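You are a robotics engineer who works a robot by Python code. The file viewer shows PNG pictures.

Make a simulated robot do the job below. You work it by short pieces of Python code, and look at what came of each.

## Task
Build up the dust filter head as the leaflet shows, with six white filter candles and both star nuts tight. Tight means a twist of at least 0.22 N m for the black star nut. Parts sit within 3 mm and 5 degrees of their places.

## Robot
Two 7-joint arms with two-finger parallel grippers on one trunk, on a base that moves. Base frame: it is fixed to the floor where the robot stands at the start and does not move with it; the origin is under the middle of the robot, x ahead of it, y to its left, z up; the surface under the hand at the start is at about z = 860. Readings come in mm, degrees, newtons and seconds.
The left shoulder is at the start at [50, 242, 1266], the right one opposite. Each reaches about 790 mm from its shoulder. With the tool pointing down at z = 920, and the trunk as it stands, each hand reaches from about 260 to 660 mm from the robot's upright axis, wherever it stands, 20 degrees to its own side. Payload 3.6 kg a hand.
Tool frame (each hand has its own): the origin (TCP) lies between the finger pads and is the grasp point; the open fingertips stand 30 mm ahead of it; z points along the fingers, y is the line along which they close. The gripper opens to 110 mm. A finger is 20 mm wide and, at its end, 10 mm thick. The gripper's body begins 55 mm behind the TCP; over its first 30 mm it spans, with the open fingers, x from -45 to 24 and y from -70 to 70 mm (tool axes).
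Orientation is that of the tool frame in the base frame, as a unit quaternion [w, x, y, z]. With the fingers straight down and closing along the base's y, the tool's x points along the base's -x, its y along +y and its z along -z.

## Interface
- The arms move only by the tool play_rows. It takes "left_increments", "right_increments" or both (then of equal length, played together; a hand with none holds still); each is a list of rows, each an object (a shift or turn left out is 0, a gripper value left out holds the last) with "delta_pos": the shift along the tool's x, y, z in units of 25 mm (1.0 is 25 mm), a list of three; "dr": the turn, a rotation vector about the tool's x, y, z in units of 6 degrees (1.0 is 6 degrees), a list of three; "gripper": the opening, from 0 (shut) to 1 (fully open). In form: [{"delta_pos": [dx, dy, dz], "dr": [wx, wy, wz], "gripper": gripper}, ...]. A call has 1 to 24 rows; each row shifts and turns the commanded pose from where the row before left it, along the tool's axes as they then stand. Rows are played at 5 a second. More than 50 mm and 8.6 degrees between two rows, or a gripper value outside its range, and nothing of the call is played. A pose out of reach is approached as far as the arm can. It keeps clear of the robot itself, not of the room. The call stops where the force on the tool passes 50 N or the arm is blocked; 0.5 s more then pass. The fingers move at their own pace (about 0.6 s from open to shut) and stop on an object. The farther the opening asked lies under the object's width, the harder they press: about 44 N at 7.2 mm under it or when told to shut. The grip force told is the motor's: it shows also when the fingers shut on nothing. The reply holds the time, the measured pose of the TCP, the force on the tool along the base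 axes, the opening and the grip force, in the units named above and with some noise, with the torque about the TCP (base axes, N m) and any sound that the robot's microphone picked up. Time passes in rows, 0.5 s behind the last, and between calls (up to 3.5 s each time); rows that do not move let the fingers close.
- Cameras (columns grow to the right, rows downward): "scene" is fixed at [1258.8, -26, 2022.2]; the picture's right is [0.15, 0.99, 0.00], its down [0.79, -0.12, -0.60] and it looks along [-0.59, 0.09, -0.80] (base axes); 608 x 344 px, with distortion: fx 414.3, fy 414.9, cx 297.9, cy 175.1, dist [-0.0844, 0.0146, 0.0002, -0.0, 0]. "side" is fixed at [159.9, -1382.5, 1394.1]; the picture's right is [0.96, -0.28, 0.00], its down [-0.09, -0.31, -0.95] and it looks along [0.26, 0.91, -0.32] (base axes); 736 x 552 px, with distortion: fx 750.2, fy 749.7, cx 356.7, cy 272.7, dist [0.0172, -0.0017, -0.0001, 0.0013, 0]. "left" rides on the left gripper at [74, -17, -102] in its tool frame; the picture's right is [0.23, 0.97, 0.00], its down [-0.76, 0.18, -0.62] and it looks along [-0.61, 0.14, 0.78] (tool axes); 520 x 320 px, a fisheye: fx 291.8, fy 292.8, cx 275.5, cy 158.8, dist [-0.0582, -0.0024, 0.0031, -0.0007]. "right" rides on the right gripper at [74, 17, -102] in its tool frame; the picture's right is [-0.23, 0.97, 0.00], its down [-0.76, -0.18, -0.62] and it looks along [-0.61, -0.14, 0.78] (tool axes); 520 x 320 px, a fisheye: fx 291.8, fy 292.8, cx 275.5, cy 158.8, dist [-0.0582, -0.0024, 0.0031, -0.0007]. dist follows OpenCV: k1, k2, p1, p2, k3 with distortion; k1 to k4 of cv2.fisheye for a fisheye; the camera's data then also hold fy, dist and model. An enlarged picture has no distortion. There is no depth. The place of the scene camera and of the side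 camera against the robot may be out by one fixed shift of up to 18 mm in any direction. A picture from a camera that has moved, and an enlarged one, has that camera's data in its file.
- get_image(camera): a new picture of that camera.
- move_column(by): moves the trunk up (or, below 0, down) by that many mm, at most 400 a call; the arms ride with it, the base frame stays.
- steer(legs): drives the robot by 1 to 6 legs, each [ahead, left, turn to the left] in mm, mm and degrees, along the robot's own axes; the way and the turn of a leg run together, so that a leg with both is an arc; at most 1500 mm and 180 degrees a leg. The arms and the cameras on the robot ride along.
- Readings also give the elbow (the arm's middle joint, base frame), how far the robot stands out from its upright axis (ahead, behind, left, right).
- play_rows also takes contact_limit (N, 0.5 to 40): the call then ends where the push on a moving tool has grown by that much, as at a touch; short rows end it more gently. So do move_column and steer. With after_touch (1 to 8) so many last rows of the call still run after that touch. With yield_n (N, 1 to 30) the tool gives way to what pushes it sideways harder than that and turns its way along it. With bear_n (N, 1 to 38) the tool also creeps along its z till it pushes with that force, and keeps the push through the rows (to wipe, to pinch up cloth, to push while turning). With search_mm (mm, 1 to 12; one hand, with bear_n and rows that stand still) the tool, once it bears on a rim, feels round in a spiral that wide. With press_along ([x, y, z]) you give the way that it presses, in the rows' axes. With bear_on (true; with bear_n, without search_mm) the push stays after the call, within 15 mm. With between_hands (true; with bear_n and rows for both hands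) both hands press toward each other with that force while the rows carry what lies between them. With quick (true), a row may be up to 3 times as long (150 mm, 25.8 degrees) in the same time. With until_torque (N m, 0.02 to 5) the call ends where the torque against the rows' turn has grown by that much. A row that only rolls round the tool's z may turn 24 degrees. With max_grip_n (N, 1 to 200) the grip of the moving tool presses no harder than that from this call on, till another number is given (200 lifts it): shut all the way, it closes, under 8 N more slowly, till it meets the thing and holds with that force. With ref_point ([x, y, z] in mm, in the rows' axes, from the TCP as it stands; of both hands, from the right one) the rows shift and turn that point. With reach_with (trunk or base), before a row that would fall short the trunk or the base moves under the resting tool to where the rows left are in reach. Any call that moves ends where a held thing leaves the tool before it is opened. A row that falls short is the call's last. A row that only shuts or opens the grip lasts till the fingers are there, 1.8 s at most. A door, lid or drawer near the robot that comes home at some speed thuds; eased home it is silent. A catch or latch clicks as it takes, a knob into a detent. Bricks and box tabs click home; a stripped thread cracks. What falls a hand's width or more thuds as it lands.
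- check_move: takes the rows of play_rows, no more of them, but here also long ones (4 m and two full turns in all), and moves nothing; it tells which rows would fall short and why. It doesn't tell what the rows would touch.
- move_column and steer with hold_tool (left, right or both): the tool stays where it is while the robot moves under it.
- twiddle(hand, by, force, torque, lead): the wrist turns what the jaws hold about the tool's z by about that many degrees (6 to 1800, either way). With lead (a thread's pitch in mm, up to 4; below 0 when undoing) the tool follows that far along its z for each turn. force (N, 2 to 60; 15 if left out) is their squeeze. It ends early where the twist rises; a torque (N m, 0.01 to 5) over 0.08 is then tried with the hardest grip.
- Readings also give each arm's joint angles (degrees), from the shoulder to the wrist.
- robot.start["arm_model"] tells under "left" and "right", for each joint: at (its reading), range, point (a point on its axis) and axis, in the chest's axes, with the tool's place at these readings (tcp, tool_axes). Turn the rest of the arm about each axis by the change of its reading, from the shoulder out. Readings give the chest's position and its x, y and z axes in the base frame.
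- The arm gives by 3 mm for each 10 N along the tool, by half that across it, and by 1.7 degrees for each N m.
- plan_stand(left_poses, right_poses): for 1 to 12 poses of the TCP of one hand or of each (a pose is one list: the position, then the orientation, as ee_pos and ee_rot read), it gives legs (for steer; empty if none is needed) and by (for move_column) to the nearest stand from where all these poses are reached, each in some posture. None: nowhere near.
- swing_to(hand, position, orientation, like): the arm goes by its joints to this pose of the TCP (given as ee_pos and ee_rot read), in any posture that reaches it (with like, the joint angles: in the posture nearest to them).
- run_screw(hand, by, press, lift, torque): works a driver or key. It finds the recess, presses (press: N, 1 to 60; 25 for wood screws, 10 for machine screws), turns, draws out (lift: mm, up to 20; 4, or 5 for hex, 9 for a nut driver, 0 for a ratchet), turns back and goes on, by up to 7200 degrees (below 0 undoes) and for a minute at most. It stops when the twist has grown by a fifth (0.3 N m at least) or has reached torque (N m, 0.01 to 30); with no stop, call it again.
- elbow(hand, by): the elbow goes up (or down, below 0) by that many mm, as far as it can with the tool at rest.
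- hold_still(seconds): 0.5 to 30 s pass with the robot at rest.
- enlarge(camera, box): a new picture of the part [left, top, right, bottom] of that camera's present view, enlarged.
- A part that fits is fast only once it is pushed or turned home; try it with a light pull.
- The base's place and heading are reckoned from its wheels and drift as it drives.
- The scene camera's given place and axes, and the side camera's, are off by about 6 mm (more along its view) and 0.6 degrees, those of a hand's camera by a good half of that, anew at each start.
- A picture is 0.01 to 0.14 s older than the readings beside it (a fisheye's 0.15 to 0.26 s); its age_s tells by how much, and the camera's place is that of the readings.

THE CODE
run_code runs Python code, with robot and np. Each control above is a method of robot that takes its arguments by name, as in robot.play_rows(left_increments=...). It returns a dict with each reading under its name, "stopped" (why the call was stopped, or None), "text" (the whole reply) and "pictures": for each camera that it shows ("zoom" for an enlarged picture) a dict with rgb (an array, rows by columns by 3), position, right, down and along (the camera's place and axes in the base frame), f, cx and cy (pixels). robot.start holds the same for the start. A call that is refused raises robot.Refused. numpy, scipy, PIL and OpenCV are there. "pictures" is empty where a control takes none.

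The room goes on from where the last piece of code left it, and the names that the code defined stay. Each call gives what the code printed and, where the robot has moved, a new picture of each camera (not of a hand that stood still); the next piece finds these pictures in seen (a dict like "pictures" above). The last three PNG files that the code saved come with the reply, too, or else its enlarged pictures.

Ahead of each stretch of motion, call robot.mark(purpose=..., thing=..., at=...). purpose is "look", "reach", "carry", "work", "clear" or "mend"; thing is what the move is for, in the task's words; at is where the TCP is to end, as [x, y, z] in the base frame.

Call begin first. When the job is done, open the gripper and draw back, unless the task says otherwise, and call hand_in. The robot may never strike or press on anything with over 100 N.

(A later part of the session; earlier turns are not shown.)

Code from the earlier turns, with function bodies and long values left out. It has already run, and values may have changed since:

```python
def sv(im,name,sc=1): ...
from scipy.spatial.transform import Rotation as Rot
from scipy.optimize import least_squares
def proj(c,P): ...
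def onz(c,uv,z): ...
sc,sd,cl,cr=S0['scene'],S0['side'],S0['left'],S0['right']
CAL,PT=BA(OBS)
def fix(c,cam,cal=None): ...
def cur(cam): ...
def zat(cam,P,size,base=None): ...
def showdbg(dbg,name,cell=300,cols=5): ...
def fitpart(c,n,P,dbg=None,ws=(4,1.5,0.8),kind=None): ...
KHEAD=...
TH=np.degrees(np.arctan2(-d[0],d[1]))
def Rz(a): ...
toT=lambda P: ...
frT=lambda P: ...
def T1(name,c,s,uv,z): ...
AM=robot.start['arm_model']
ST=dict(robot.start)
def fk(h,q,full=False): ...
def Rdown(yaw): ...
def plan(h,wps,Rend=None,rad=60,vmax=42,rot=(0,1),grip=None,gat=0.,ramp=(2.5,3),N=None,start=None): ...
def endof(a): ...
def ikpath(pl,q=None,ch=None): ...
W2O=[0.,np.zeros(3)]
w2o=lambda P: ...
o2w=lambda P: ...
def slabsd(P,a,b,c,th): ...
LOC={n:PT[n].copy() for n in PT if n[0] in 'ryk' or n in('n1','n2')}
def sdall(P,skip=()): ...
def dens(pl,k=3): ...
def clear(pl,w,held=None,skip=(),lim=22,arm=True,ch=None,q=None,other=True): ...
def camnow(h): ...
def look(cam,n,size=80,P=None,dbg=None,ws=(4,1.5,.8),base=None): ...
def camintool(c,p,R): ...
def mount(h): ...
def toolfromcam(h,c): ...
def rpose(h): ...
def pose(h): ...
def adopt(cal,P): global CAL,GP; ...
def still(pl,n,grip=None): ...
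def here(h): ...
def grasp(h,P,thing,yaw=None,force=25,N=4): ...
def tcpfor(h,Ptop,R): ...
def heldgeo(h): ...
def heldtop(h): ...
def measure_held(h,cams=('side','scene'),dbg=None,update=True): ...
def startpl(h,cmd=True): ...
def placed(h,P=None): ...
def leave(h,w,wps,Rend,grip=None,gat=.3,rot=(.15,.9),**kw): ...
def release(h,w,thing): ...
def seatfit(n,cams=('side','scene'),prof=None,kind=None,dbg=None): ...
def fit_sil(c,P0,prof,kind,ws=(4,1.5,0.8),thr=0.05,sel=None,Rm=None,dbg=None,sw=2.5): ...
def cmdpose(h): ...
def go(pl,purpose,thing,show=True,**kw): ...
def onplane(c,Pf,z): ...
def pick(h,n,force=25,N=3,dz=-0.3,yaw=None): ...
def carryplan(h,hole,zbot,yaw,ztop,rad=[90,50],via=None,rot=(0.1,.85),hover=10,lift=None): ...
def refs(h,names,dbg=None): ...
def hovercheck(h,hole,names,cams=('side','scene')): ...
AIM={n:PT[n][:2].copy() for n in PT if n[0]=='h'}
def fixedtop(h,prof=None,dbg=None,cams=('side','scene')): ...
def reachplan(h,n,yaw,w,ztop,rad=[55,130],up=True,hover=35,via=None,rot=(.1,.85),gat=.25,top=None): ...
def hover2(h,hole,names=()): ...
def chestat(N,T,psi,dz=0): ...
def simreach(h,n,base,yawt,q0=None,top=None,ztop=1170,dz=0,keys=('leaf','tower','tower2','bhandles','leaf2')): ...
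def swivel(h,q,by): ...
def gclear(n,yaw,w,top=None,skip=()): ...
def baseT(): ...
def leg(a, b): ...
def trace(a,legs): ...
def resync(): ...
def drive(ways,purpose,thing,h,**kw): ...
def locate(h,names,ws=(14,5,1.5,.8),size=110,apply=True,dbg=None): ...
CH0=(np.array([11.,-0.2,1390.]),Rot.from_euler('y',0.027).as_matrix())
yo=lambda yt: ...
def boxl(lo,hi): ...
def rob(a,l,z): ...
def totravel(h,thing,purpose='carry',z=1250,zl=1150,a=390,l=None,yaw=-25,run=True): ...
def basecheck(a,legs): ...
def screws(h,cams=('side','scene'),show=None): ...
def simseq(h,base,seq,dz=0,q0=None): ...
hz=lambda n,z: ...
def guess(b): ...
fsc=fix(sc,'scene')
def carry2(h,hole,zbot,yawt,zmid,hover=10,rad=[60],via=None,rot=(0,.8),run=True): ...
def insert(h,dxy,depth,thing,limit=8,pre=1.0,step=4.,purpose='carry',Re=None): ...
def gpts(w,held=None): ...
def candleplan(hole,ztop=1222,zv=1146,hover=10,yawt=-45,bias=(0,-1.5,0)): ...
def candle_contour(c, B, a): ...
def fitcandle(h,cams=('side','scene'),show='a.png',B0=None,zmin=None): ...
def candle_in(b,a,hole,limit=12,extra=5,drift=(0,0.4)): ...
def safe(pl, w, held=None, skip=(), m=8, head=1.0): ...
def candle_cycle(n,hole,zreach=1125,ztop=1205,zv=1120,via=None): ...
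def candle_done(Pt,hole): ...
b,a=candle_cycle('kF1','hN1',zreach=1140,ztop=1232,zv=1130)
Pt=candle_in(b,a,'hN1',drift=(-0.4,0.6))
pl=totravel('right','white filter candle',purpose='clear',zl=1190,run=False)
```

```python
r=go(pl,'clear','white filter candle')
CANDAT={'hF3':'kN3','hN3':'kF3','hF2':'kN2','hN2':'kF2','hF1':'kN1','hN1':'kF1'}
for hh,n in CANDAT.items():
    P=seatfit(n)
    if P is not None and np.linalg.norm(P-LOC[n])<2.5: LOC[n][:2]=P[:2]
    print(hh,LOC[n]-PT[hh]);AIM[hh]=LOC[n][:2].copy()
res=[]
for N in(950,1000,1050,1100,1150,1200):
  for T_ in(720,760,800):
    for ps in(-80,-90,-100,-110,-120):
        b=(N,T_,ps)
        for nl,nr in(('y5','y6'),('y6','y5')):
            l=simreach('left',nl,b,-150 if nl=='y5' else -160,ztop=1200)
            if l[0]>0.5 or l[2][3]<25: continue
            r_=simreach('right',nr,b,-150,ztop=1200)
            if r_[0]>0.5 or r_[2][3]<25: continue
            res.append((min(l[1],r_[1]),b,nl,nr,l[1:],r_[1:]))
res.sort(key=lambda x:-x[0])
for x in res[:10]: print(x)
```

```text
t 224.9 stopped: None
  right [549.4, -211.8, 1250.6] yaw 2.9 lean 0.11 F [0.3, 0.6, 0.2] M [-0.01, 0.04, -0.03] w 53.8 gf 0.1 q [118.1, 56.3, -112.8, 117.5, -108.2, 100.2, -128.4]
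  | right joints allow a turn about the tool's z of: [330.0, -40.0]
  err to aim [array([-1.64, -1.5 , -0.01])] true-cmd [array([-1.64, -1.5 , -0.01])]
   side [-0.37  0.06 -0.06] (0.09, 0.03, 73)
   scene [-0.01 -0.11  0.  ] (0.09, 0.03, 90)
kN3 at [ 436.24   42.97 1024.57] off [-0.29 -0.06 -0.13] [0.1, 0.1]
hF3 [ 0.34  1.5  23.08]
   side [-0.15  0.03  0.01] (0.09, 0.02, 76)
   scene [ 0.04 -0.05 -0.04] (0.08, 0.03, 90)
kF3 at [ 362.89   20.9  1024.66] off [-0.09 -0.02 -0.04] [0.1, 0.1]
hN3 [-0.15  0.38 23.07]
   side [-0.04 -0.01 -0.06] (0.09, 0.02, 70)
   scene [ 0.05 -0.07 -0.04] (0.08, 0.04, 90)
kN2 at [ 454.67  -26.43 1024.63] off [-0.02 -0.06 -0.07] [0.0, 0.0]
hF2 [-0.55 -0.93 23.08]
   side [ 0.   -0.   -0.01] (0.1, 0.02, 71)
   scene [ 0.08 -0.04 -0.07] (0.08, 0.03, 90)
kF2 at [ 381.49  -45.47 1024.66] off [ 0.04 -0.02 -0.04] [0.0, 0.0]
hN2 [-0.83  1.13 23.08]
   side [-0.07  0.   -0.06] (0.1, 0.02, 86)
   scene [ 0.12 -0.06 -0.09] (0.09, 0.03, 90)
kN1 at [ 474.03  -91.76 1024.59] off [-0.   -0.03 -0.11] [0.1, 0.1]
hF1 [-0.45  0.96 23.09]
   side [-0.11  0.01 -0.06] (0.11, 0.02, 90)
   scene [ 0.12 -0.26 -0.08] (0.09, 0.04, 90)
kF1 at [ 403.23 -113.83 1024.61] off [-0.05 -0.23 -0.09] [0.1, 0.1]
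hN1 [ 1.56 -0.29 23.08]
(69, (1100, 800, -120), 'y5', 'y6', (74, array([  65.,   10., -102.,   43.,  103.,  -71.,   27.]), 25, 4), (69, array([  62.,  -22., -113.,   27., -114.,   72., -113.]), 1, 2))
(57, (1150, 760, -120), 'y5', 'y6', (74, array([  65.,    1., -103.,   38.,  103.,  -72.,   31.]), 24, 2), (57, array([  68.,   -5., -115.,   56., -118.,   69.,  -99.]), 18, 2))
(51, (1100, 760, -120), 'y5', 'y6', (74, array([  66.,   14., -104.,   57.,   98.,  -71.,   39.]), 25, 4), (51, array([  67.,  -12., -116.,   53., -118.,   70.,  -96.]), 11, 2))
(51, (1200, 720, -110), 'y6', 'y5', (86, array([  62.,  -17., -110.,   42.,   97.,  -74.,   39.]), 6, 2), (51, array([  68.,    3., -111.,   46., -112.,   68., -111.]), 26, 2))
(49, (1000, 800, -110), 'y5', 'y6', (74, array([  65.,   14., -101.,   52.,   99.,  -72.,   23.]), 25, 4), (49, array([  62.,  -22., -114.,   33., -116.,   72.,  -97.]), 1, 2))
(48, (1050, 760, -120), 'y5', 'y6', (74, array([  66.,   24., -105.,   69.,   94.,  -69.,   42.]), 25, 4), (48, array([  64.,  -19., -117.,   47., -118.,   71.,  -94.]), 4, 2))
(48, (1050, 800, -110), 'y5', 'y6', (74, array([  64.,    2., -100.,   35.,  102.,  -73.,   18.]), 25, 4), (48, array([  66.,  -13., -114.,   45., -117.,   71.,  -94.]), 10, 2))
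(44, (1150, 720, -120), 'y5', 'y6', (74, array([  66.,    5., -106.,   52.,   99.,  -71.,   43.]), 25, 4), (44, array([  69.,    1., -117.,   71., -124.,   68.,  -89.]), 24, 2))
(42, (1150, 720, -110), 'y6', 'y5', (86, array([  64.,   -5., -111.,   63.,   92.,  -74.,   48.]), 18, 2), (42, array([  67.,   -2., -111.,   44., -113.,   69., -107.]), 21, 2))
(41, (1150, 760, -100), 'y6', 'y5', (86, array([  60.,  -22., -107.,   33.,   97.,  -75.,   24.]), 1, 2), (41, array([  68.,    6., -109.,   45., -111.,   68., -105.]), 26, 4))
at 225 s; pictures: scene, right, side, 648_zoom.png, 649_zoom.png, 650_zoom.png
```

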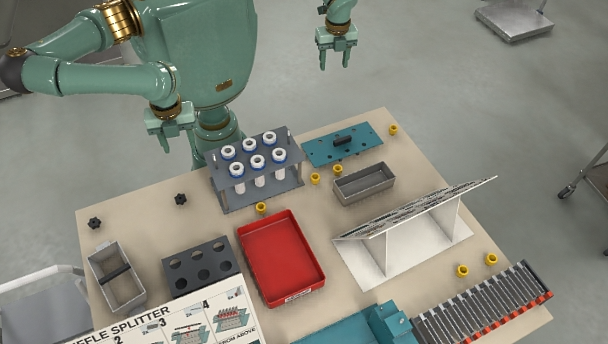

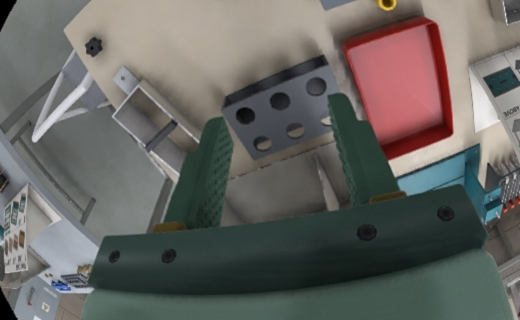

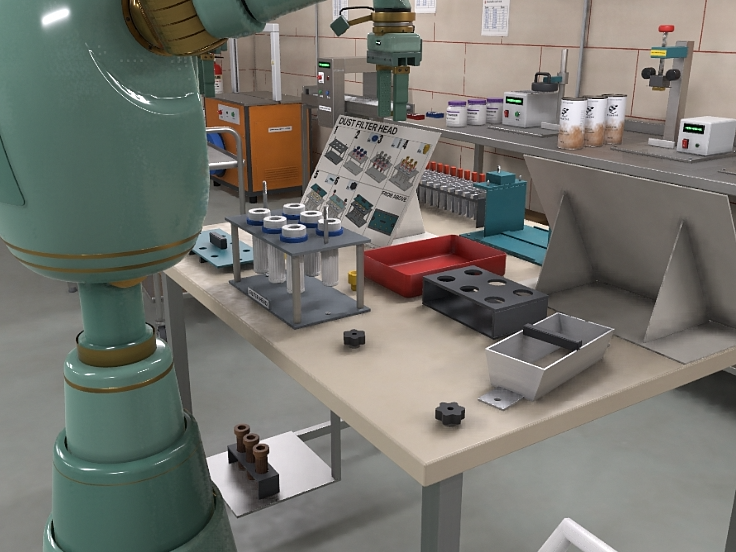

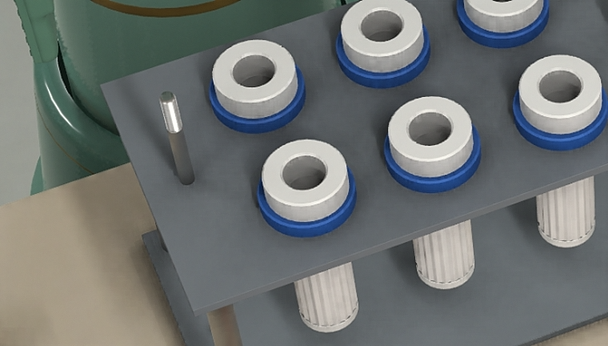

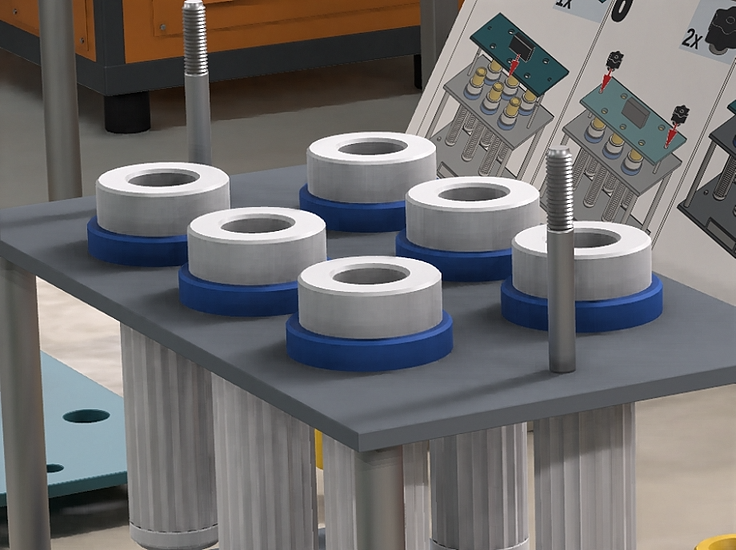

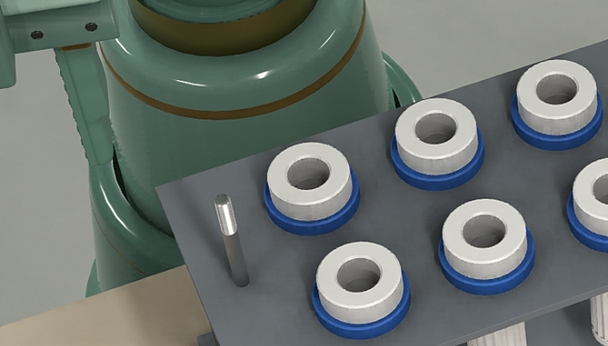

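```python
for b in[(1150,725,-105),(1170,725,-106),(1160,725,-108),(1180,720,-110),(1130,725,-103),(1130,745,-118)]:
    nl,nr=('y6','y5') if b[2]>-115 else ('y5','y6')
    print(b,'L',simreach('left',nl,b,-150,ztop=1200),'R',simreach('right',nr,b,-135,ztop=1200))
a=baseT();ways=[(25,665,-48),(1160,728,-107)];W=[a]+ways;legs=[leg(W[i],W[i+1]) for i in range(2)];basecheck(a,legs)
tr=trace(a,legs);print(tr[::12].round(0))
T1('drain',fsc,1,(218,46),0);T1('big cart',fsc,1,(122,62),100)
```

```text
(1150, 725, -105) L (np.float64(0.0), 86, array([  64.,  -12., -112.,   55.,   96.,  -74.,   51.]), 11, 2) R (np.float64(0.0), 36, array([  69.,    5., -112.,   52., -113.,   68., -115.]), 26, 4)
(1170, 725, -106) L (np.float64(0.0), 86, array([  63.,  -15., -112.,   48.,   97.,  -74.,   49.]), 8, 2) R (np.float64(0.0), 41, array([  69.,    6., -112.,   51., -113.,   67., -119.]), 26, 4)
(1160, 725, -108) L (np.float64(0.0), 86, array([  64.,  -10., -112.,   56.,   96.,  -73.,   53.]), 13, 2) R (np.float64(0.0), 42, array([  68.,    1., -112.,   47., -112.,   68., -121.]), 24, 2)
(1180, 720, -110) L (np.float64(0.0), 86, array([  64.,  -12., -112.,   52.,   97.,  -73.,   53.]), 11, 2) R (np.float64(0.0), 47, array([  68.,    1., -112.,   45., -111.,   68., -124.]), 24, 2)
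(1130, 725, -103) L (np.float64(0.0), 86, array([  64.,  -10., -112.,   59.,   94.,  -74.,   52.]), 13, 2) R (np.float64(0.0), 30, array([  69.,    6., -112.,   55., -115.,   67., -111.]), 26, 4)
(1130, 745, -118) L (np.float64(0.0), 74, array([  65.,    5., -104.,   48.,  100.,  -72.,   37.]), 25, 4) R (np.float64(0.0), 46, array([  69.,   -3., -117.,   64., -120.,   68., -106.]), 20, 2)
legs [[-278.7, 853.2, -61.0], [192.5, 1172.9, -59.0]] end [1160.19  727.57 -107.02] axis to table top 221, wheels to table frame 108
[[  34. -191.   13.]
 [ -42.  -28.    1.]
 [ -82.  146.  -11.]
 [ -83.  326.  -24.]
 [ -47.  501.  -36.]
 [  25.  665.  -48.]
 [ 237.  772.  -60.]
 [ 466.  833.  -72.]
 [ 703.  846.  -83.]
 [ 938.  810.  -95.]
 [1160.  728. -107.]]
drain [-1590.45   214.07     0.  ]
big cart [-1573.72  -522.63   100.  ]
at 225 s; pictures: none, as the robot has not moved
```

```python
ways=[(25,665,-55),(1130,745,-118)]
r=drive(ways,'reach','yellow nozzles behind the leaflet','left')
guess(ways[-1])
for h in('left','right'):
    b_=fix(cur(h),h);print(h,[proj(b_,w2o(LOC[n]))[0].round(0) for n in('y5','y6')])
```

```text
legs [[-334.1, 844.4, -68.0], [-13.0, 1165.7, -63.0]] end [1130.26  744.45 -118.02] axis to table top 221, wheels to table frame 73
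t 238.4 stopped: None
  left [1088.4, 561.1, 1251.8] yaw -128.2 lean 0.16 F [-0.1, -0.3, 0.4] M [0.0, 0.02, -0.03] w 57.4 gf 0.0 q [112.6, 56.8, -105.2, 119.0, 134.6, -105.2, 68.6]
  right [587.8, 671.2, 1250.5] yaw -128.3 lean 0.11 F [1.4, 0.7, 0.4] M [0.01, -0.01, 0.01] w 53.8 gf 0.0 q [118.1, 56.3, -112.8, 117.5, -108.3, 100.2, -128.2]
  | cut short: leg 1, 2
base [1144.   704.8 -118.3] [926.8, 989.3, -103.4]
guess [np.float64(-1.452919736131193), array([ 21.08, -16.48,   0.  ])]
left [array([186.,  97.]), array([148.,  57.])]
right [array([462., -21.]), array([420., -61.])]
at 238 s; pictures: scene, right, left, side
```

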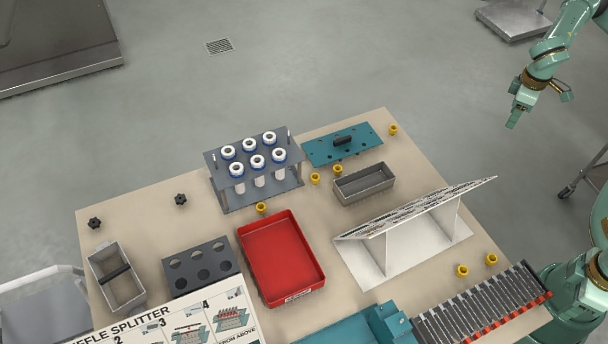

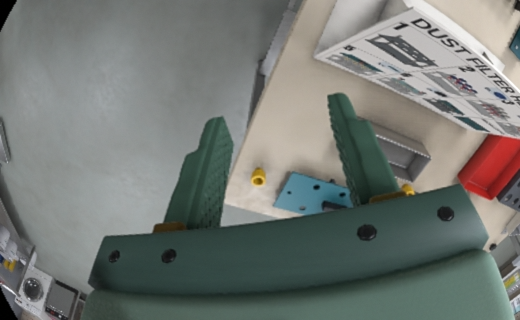

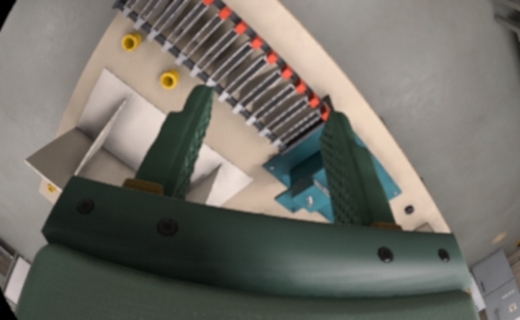

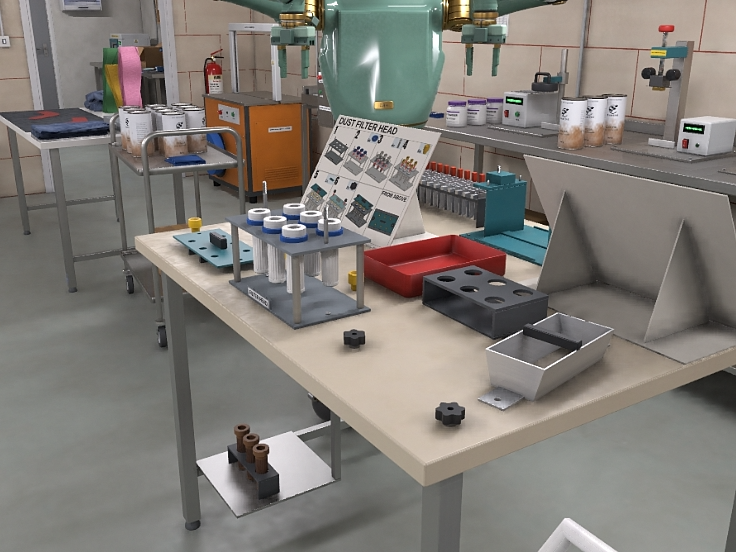

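```python
def seed(lst):
    A=[];B=[]
    for h,n,uv in lst:
        P=LOC[n];Q=onz(fix(cur(h),h),uv,P[2]-6)[0];A.append(P[:2]);B.append(Q[:2])
    A,B=np.array(A),np.array(B);s=least_squares(lambda x:(A@Rz(x[0])[:2,:2].T+x[1:]-B).ravel(),[0,0,0]);W2O[0]=s.x[0];W2O[1]=np.r_[s.x[1:],0];print('seed',s.x,s.fun)
def locate2(lst,ws=(6,2.5,1.2,.8),dbg=None):
    A=[];B=[]
    for h,n in lst:
        P=w2o(LOC[n]);c=zat(h,P,90)
        if n[0]=='k': f=fit_sil(c,P,KHEAD,'rgb',ws=ws,thr=.03,dbg=dbg)
        else: f=fitpart(c,n,P,dbg,ws=ws)
        if f is None: print('  ',n,'no fit');continue
        Q=onplane(c,f[0],P[2]);print('  ',h,n,'seen at',(Q-P)[:2],f[1:])
        if f[3]>=45: A.append(LOC[n][:2]);B.append(Q[:2])
    A,B=np.array(A),np.array(B);s=least_squares(lambda x:(A@Rz(x[0])[:2,:2].T+x[1:]-B).ravel(),[0,0,0]);W2O[0]=s.x[0];W2O[1]=np.r_[s.x[1:],0];print('W2O',s.x,s.fun,'base',np.round(baseT(),1))
seed([('left','y5',(169,80)),('left','y6',(131,43)),('right','y4',(259,177))])
dbg=[];locate2([('left','y5'),('left','y6'),('right','y4')],dbg=dbg);showdbg(dbg,'a.png',300)
pl=reachplan('left','y5',yo(-160),50,1190,rad=[110],up=False,rot=(0,.6),hover=38)
plr=reachplan('right','y6',yo(-160),50,1230,rad=[90],up=False,rot=(0,.6),hover=38)
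```

```text
seed [ 0.56 28.4  -3.44] [ 1.49 -0.72  2.31  1.51 -3.8  -0.8 ]
   left y5 seen at [-1.63  0.61] (0.02, 0.03, 72)
   left y6 seen at [-2.77  0.45] (-0.05, 0.05, 78)
   right y4 seen at [ 0.27 -0.72] (-0.03, 0.18, 18)
W2O [  1.19  32.74 -12.01] [-0.01  0.05  0.01 -0.05] base [1150.6  691.4 -120.6]
  q end [  70.    9. -106.   66.   98.  -77.   46.] ikerr 0.0
  rows 15 clear: [(213, 'hand', 'other hand', '')]
  q end [  65.    6. -106.   58.   95.  -73.   41.] ikerr 0.0
  rows 1 clear: []
every row is in reach
  q end [  74.    6. -117.   86. -127.   72.  -73.] ikerr 0.0
  rows 16 clear: [(139, 'hand', 'other hand', '')]
  q end [  69.    5. -118.   79. -128.   69.  -74.] ikerr 0.0
  rows 1 clear: [(32.0, 'arm', 'leaf', 'row 1')]
every row is in reach
at 238 s; pictures: scene, side, a.png
```

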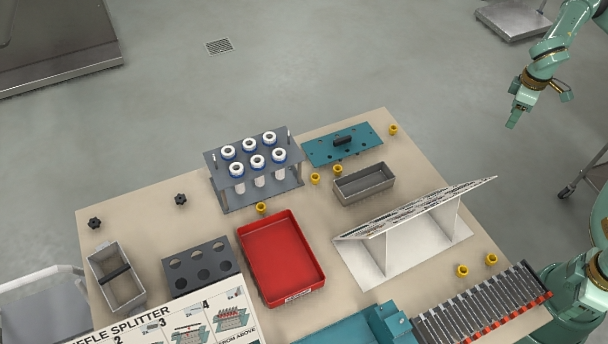

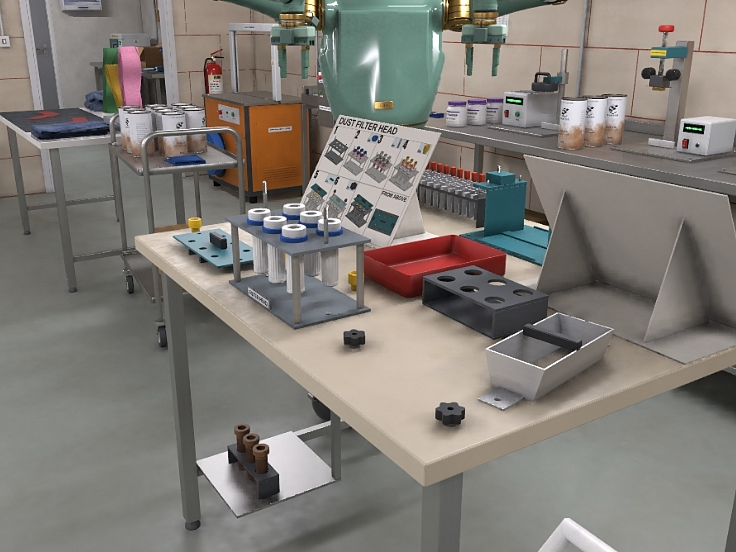

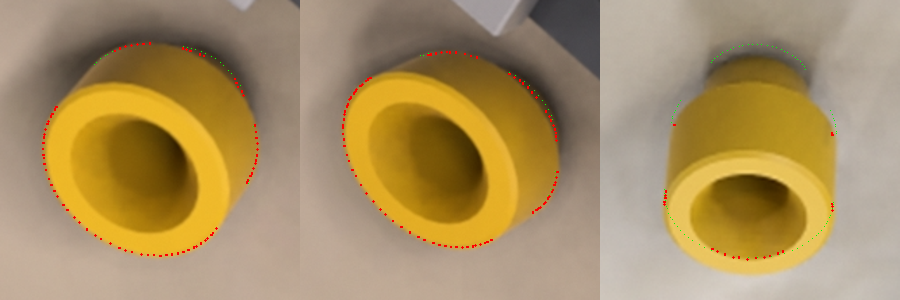

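```python
dbg=[];locate2([('left','y5'),('left','y6'),('right','y4')],ws=(3,1.2,.8),dbg=dbg)
b=baseT();print('R y6',simreach('right','y6',b,-160,ztop=1230),'R y5',simreach('right','y5',b,-160,ztop=1230),'L y6',simreach('left','y6',b,-160,ztop=1200))
pl=reachplan('left','y5',yo(-160),50,1190,rad=[110],up=False,rot=(0,.6),hover=38);safe(pl,57)
r=go(pl,'reach','yellow nozzle');assert not r['stopped']
r=pick('left','y5',force=20,dz=0)
```

```text
left y5 seen at [ 0.01 -0.04] (0.04, 0.03, 72)
   left y6 seen at [-0.01  0.1 ] (-0.03, 0.05, 82)
   right y4 seen at [2.08 1.8 ] (-0.03, 0.18, 16)
W2O [  1.18  32.63 -11.84] [-0.02  0.07  0.02 -0.07] base [1150.6  691.4 -120.6]
R y6 (np.float64(0.0), 37, array([  70.,    4., -118.,   79., -128.,   69.,  -74.]), 25, 4) R y5 (np.float64(0.0), 52, array([  65.,  -14., -113.,   36., -113.,   71., -104.]), 9, 2) L y6 (np.float64(0.0), 86, array([  66.,    6., -113.,   79.,   88.,  -73.,   65.]), 24, 4)
  q end [  70.    9. -106.   66.   98.  -77.   46.] ikerr 0.0
  rows 15 clear: [(213, 'hand', 'other hand', '')]
  q end [  65.    6. -106.   58.   95.  -73.   41.] ikerr 0.0
  rows 1 clear: []
every row is in reach
t 241.5 stopped: None
  left [866.4, 536.1, 949.1] yaw -142.7 lean 0.11 F [0.6, 0.0, 0.2] M [0.0, -0.04, -0.02] w 49.6 gf 0.2 q [69.7, 9.1, -105.4, 67.2, 97.6, -76.8, 46.3]
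  | left joints allow a turn about the tool's z of: [210.0, -140.0]
  err to aim [array([-1.71,  0.42, -1.91])] true-cmd [array([-1.71,  0.42, -1.91])]
left y5 across [-2.66  1.52  0.29] on z [-2.76  1.42] (-0.22, 0.03, 84)
t 244.2 stopped: None
  left [865.2, 538.0, 914.9] yaw -142.7 lean 0.11 F [0.5, -0.9, 1.4] M [-0.02, -0.01, 0.02] w 30.2 gf 16.5 q [65.3, 6.1, -105.1, 59.4, 95.1, -73.5, 41.6]
  | left joints allow a turn about the tool's z of: [210.0, -130.0]
  err to aim [array([ 0.61, -1.1 ,  2.34])] true-cmd [array([-1.09, -0.68,  0.42])]
held in tool [ 0.68 -0.39 15.84] was [ 0.15 -1.23 15.84] (-0.06, 0.05, 71)
at 244 s; pictures: scene, left, side, a.png
```

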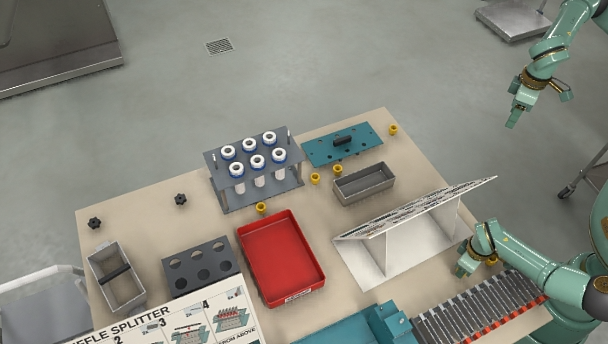

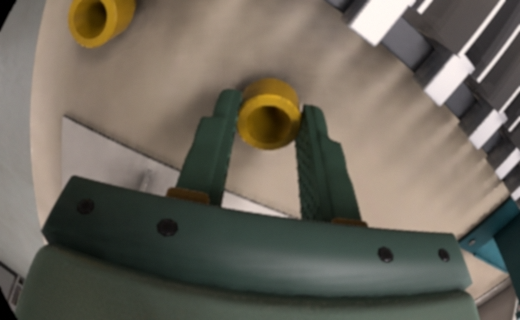

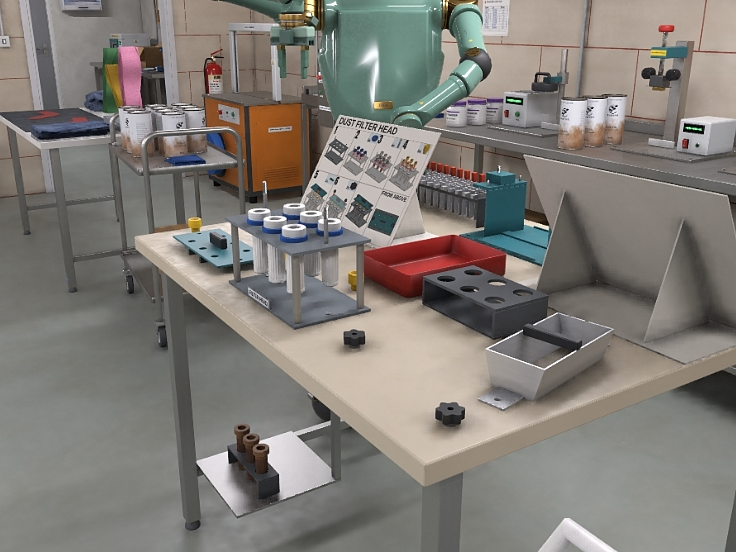

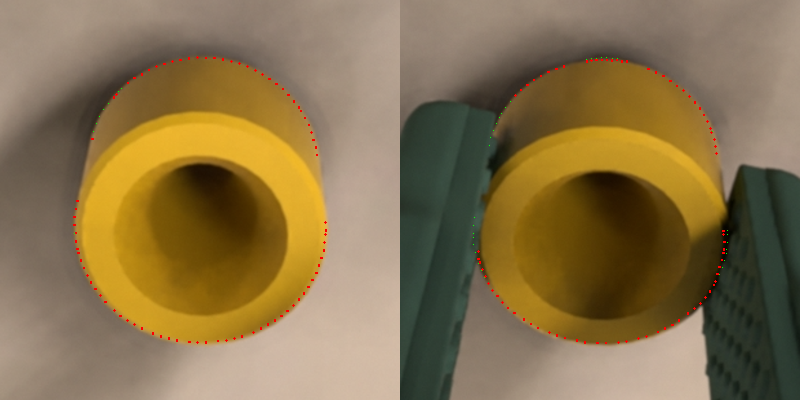

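```python
W2O[1]=W2O[1]+[-1.5,0.7,0]
pl=totravel('left','yellow nozzle',l=230,run=False);safe(pl,31,heldgeo('left'),skip=('y5','table'))
r=go(pl,'carry','yellow nozzle');assert not r['stopped'];LOC['y5']=np.array([0,0,-500.]);measure_held('left',cams=())
pl=reachplan('right','y6',yo(-160),50,1235,rad=[90],up=False,rot=(0,.6),hover=38);safe(pl,54)
```

```text
q end [ 110.   52. -103.  116.  134. -105.   71.] ikerr 0.0
  rows 13 clear: [(221, 'hand', 'other hand', '')]
every row is in reach
t 247.3 stopped: None
  left [1058.0, 558.0, 1253.1] yaw -128.6 lean 0.26 F [-0.4, 0.8, 0.5] M [0.04, 0.0, 0.0] w 30.2 gf 16.9 q [110.9, 51.8, -103.7, 116.9, 133.8, -104.0, 70.6]
  | left joints allow a turn about the tool's z of: [280.0, -120.0]
  err to aim [array([-2.03,  0.96,  2.  ])] true-cmd [array([-2.03,  0.96,  2.  ])]
held in tool [ 0.48 -0.15 15.84] was [ 0.68 -0.39 15.84] (-0.11, 0.08, 76)
  q end [  74.    6. -117.   86. -127.   72.  -73.] ikerr 0.0
  rows 16 clear: [(119, 'hand', 'other hand', '')]
  q end [  69.    4. -118.   79. -128.   69.  -74.] ikerr 0.0
  rows 1 clear: [(31.9, 'arm', 'leaf', 'row 1')]
every row is in reach
at 247 s; pictures: scene, left, side, 694_zoom.png
```

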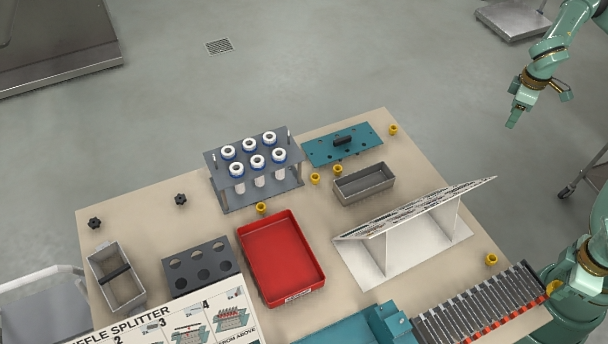

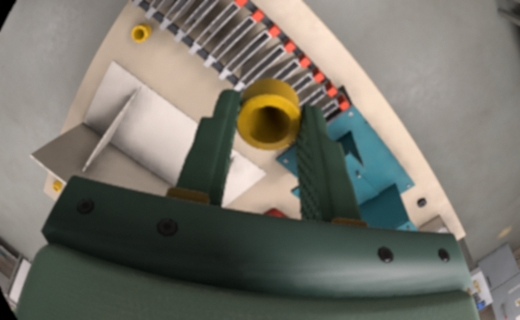

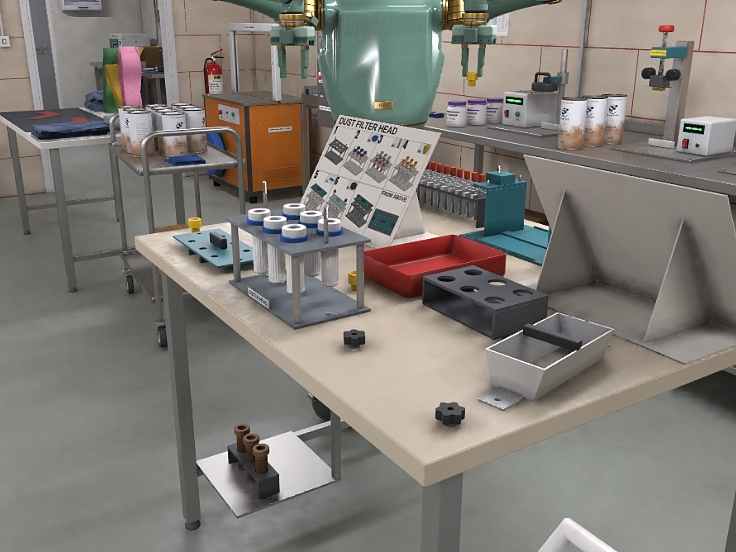

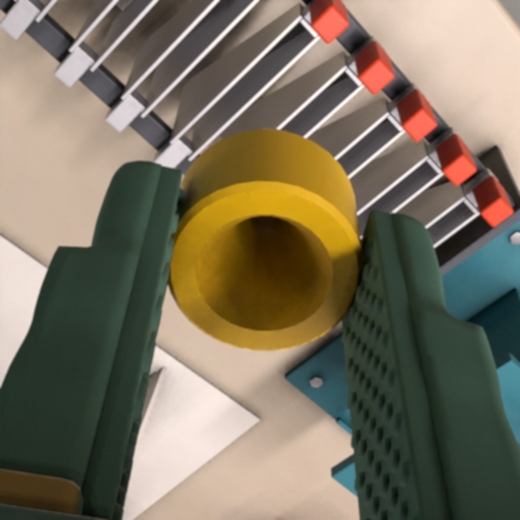

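```python
r=go(pl,'reach','yellow nozzle');print(toT(o2w(ST['right_elbow'])))
d=plan('right',[w2o(LOC['y6']+[0,0,13.5])]);clear(d,50,skip=('y6','table'))
dbg=[];c,f=look('right','y6',dbg=dbg);showdbg(dbg,'a.png',400)
c=zat('side',frT([880,400,1130]),450);sv(c['rgb'],'b.png',1.3)
```

```text
t 250.8 stopped: None
  right [841.2, 639.3, 948.6] yaw -142.7 lean 0.36 F [-0.5, -0.7, 0.1] M [0.02, 0.0, 0.01] w 49.8 gf 0.0 q [74.5, 6.4, -117.4, 85.7, -126.7, 71.7, -72.4]
  | right joints allow a turn about the tool's z of: [270.0, -110.0]
  err to aim [array([-2.58,  1.42, -2.63])] true-cmd [array([-2.58,  1.42, -2.63])]
[ 772.96  537.19 1288.9 ]
  q end [  70.    4. -118.   78. -127.   68.  -74.] ikerr 0.0
  rows 1 clear: [(22.0, 'body', 'brack', 'row 1.0'), (32.0, 'arm', 'leaf', 'row 1'), (205, 'hand', 'other hand', '')]
right y6 across [-0.65  2.11 -0.19] on z [-0.57  2.15] (-0.1, 0.04, 87)
at 251 s; pictures: scene, right, side, a.png, b.png
```

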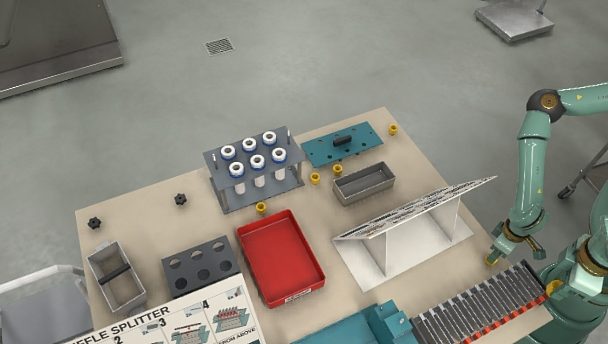

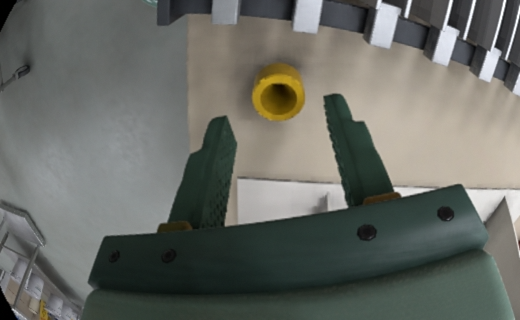

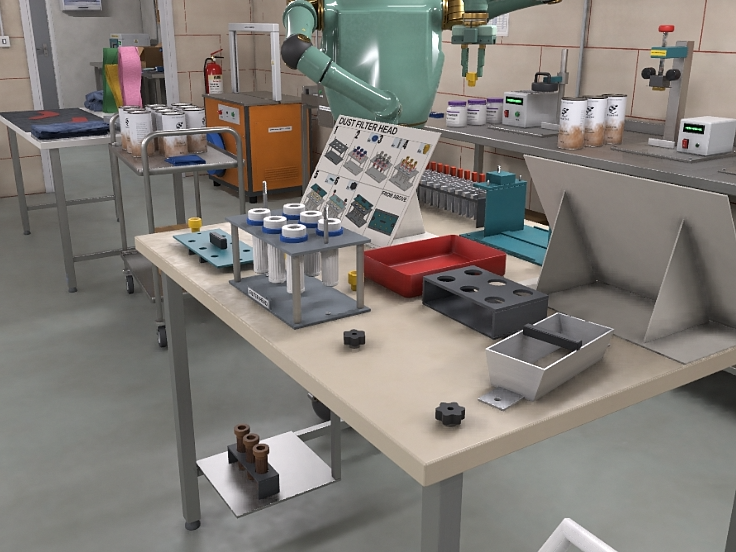

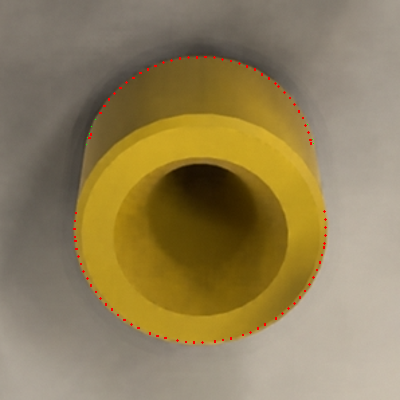

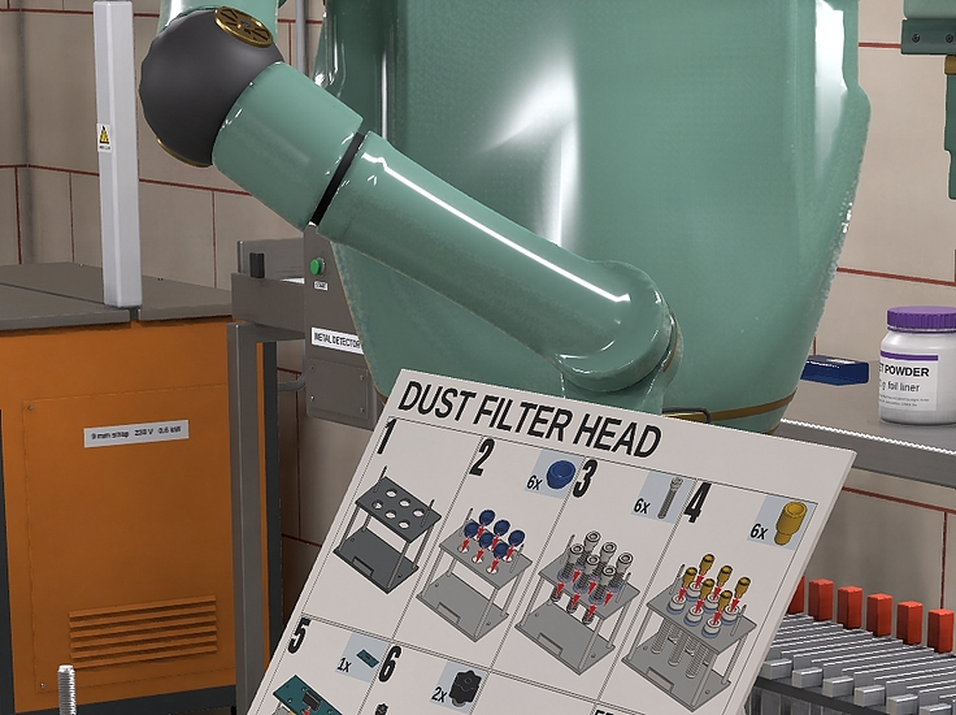

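```python
r=pick('right','y6',force=20,dz=-0.5);assert not r['stopped'] and 28<ST['right_grip_width']<33
pl=totravel('right','yellow nozzle',zl=1245,z=1255,l=-230,run=False);safe(pl,31,heldgeo('right'),skip=('y6','table'),m=20)
r=go(pl,'carry','yellow nozzle');assert not r['stopped'];LOC['y6']=np.array([0,0,-500.]);measure_held('right',cams=())
```

```text
right y6 across [-0.65  2.11 -0.19] on z [-0.56  2.15] (-0.1, 0.04, 87)
t 253.4 stopped: None
  right [844.4, 638.0, 913.1] yaw -142.8 lean 0.36 F [0.0, 1.1, 1.4] M [0.04, 0.01, -0.01] w 30.7 gf 17.1 q [70.0, 4.6, -118.4, 79.6, -127.8, 68.1, -73.0]
  | right joints allow a turn about the tool's z of: [270.0, -110.0]
  err to aim [array([ 0.28, -0.16,  1.28])] true-cmd [array([-2.3 ,  1.25, -1.35])]
held in tool [ 0.44  0.07 14.28] was [-0.12 -0.39 14.28] (-0.05, 0.08, 62)
  q end [ 118.   52. -112.  117. -106.   99. -124.] ikerr 0.0
  rows 15 clear: [(33.8, 'arm', 'leaf', 'row 0'), (122, 'hand', 'other hand', '')]
every row is in reach
t 256.8 stopped: None
  right [611.3, 661.2, 1254.8] yaw -128.3 lean 0.26 F [0.7, 0.4, -0.8] M [-0.02, -0.01, -0.01] w 30.7 gf 17.1 q [117.5, 51.9, -111.6, 116.6, -106.8, 99.2, -124.3]
  | right joints allow a turn about the tool's z of: [330.0, -50.0]
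  err to aim [array([-2.93, -0.33, -0.98])] true-cmd [array([-2.93, -0.33, -0.98])]
held in tool [ 0.31  0.02 14.28] was [ 0.44  0.07 14.28] (-0.08, 0.07, 75)
at 257 s; pictures: scene, right, side, a.png
```

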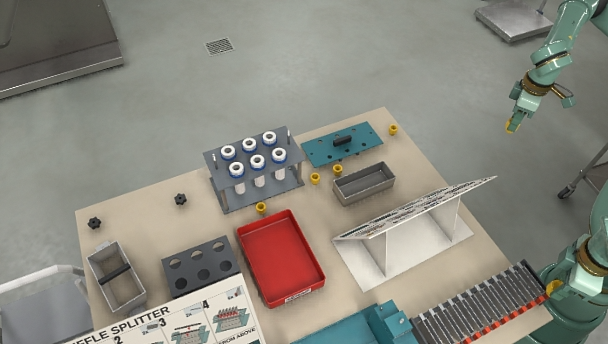

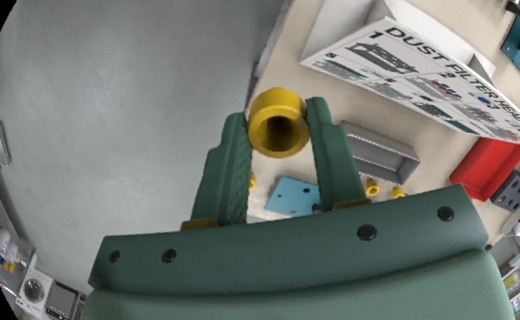

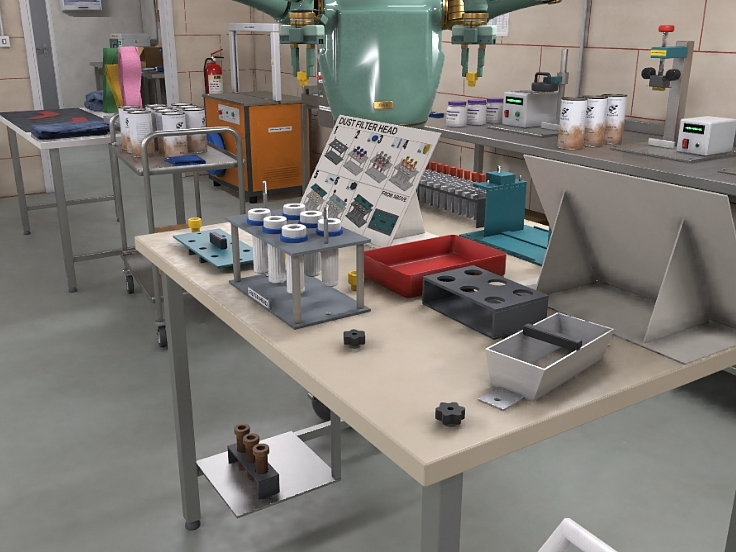

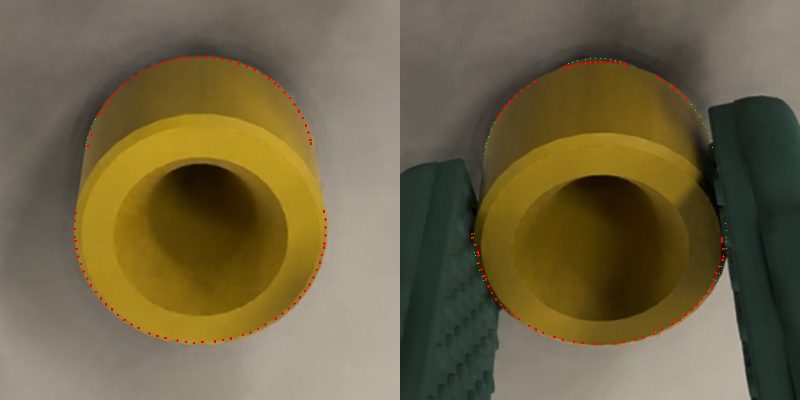

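```python
def Rlean(yaw,th): return Rdown(yaw)@Rot.from_euler('y',-th,degrees=True).as_matrix()
CHLO=(np.array([26.,-0.3,1290.]),Rot.from_euler('y',0.076).as_matrix())
def simseq2(h,base,seq,low):
    C=CHLO if low else CH0;R_=Rz(base[2]+TH);ch=(frT([base[0],base[1],0])+R_@C[0],R_@C[1])
    q=list(ST[h+'_joint angles']);p,R=fk(h,q);p=ch[0]+ch[1]@p;R=ch[1]@R;rg=np.array(AM[h]['range']);M=np.full(7,999.);E=0;Qs=[]
    for T,yawt,th,ztop in seq:
        pl=plan(h,[[p[0],p[1],max(ztop,p[2])],[T[0],T[1],ztop],T],Rlean(yawt+TH,th),rad=[50,50],start=(p,R),vmax=70,rot=(.15,.8))
        o=ikpath(pl,q,ch);Q=np.array([x[0] for x in o]);M=np.minimum(M,np.minimum(Q-rg[:,0],rg[:,1]-Q).min(0));E=max(E,max(x[1] for x in o));q=o[-1][0];p,R=endof(pl);Qs.append(q.round(0))
    return round(E,1),M.round(0),Qs
SR,SL=frT([392.7,-271.5,1080]),frT([392.7,-30,1080])
sR_=[(hz('hN1',1057),-60,0,1150),(LOC['y1']+frT([8,0,13]),-180,11,1150),(hz('hF1',1057),-150,11,1150),(LOC['n1']+[0,0,16],-60,0,1150),(SL,-30,0,1180),(LOC['n2']+[0,0,16],-60,0,1150),(SR,-60,0,1180)]
sL_=[(hz('hF2',1057),-45,0,1150),(LOC['y2']+frT([0,8,13]),-90,12,1150),(hz('hF3',1057),-90,12,1150),(LOC['y3']+[0,0,13],-45,0,1150),(hz('hN2',1057),-45,0,1150),(LOC['y4']+[0,0,13],-45,0,1150),(hz('hN3',1057),-45,0,1150),(frT([371,185.5,915]),-90,0,1150),(frT([392.7,-150.8,1083]),-90,0,1180)]
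for low in(False,True):
  for b in[(60,-130,5),(50,-150,5),(40,-120,5),(50,-120,10),(30,-110,0),(70,-140,8)]:
    e,M,Q=simseq2('right',b,sR_,low);e2,M2,Q2=simseq2('left',b,sL_,low);print(low,b,'R',e,M,[int(q[3]) for q in Q],'| L',e2,M2,[int(q[3]) for q in Q2])
```

```text
False (60, -130, 5) R 0.0 [51. 21.  0.  3. 20. 49. 15.] [127, 52, 104, 81, 93, 109, 127] | L 0.0 [59. 25. 40. 13. 30. 59. 87.] [89, 78, 103, 79, 104, 73, 115, 103, 99]
False (50, -150, 5) R 0.0 [52. 17.  1.  4. 21. 50. 20.] [124, 43, 100, 84, 87, 108, 124] | L 0.0 [59. 28. 41. 15. 30. 59. 90.] [90, 75, 103, 77, 106, 67, 115, 100, 100]
False (40, -120, 5) R 0.0 [51. 22.  1.  7. 26. 49. 14.] [125, 45, 101, 75, 91, 106, 124] | L 0.0 [59. 22. 42. 17. 30. 58. 91.] [82, 72, 97, 74, 99, 70, 110, 99, 93]
False (50, -120, 10) R 0.0 [52. 29.  0.  1. 18. 56. 16.] [131, 59, 108, 79, 98, 111, 130] | L 0.0 [59. 17. 42. 20. 30. 56. 93.] [79, 68, 95, 70, 97, 67, 107, 97, 91]
False (30, -110, 0) R 0.0 [50. 17.  9. 14. 32. 55. 16.] [120, 22, 94, 68, 86, 100, 117] | L 0.0 [59. 26. 39. 15. 30. 60. 89.] [84, 75, 99, 77, 100, 75, 111, 102, 94]
False (70, -140, 8) R 13.5 [52. 24.  0.  0. 14. 55. 19.] [130, 60, 108, 86, 95, 113, 131] | L 0.0 [59. 24. 40. 13. 30. 58. 88.] [90, 77, 103, 79, 106, 71, 115, 102, 100]
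True (60, -130, 5) R 0.0 [33. 22.  0.  0. 17. 20.  1.] [137, 77, 114, 99, 100, 129, 135] | L 0.0 [57. 26. 41.  9. 19. 41. 84.] [98, 98, 113, 99, 113, 93, 123, 121, 106]
True (50, -150, 5) R 0.0 [35. 20.  0.  2. 17. 22.  5.] [133, 71, 109, 102, 94, 127, 132] | L 0.0 [57. 30. 43. 12. 19. 40. 86.] [99, 96, 112, 96, 114, 87, 124, 118, 107]
True (40, -120, 5) R 0.0 [32. 24.  0.  5. 16. 19.  0.] [135, 72, 111, 94, 99, 125, 132] | L 0.0 [57. 24. 43. 14. 20. 40. 87.] [92, 92, 107, 94, 108, 90, 118, 117, 100]
True (50, -120, 10) R 8.1 [22. 21.  3.  0. 16. 15.  0.] [141, 82, 118, 97, 105, 130, 138] | L 0.0 [57. 19. 43. 16. 20. 39. 89.] [89, 89, 104, 91, 105, 88, 116, 115, 98]
True (30, -110, 0) R 0.0 [29. 21.  0. 11. 20. 25.  0.] [129, 62, 104, 88, 94, 119, 125] | L 0.0 [57. 28. 36. 12. 19. 42. 85.] [93, 95, 109, 97, 108, 94, 120, 120, 102]
True (70, -140, 8) R 29.9 [38. 20.  6.  0. 17. 19.  2.] [140, 83, 118, 103, 102, 133, 139] | L 0.0 [57. 25. 43. 10. 19. 40. 85.] [99, 97, 113, 98, 114, 91, 124, 120, 107]
at 257 s; pictures: none, as the robot has not moved
```

```python
ways=[(10,680,-58)]
r=drive(ways,'carry','yellow nozzle','left');print(np.round(baseT(),1))
for h in('left','right'): print(h,proj(fsc,o2w(heldtop(h))),proj(fix(sd,'side'),o2w(heldtop(h))))
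```

```text
legs [[-3.4, -1200.5, 62.6]] end [  9.89 680.3  -58.03] axis to table top 248, wheels to table frame 31
t 264.4 stopped: None
  left [284.6, 543.3, 1251.5] yaw -68.6 lean 0.32 F [-0.8, -0.6, -0.7] M [-0.02, -0.02, 0.0] w 30.2 gf 17.0 q [110.8, 51.7, -103.7, 116.9, 133.7, -103.9, 70.6]
  right [-27.8, 208.0, 1254.8] yaw -68.7 lean 0.16 F [0.2, 0.7, -0.7] M [-0.02, 0.01, -0.02] w 30.7 gf 17.2 q [117.5, 51.8, -111.6, 116.6, -106.8, 99.2, -124.2]
  | cut short: leg 1
base [ 19.7 679.6 -60.5] [-151.3, 643.8, -43.3]
[ 19.7 679.6 -60.5]
left [[432.83  49.88]] [[180.64  79.25]]
right [[311.6    0.01]] [[20.8  93.77]]
at 264 s; pictures: scene, right, left, side
```

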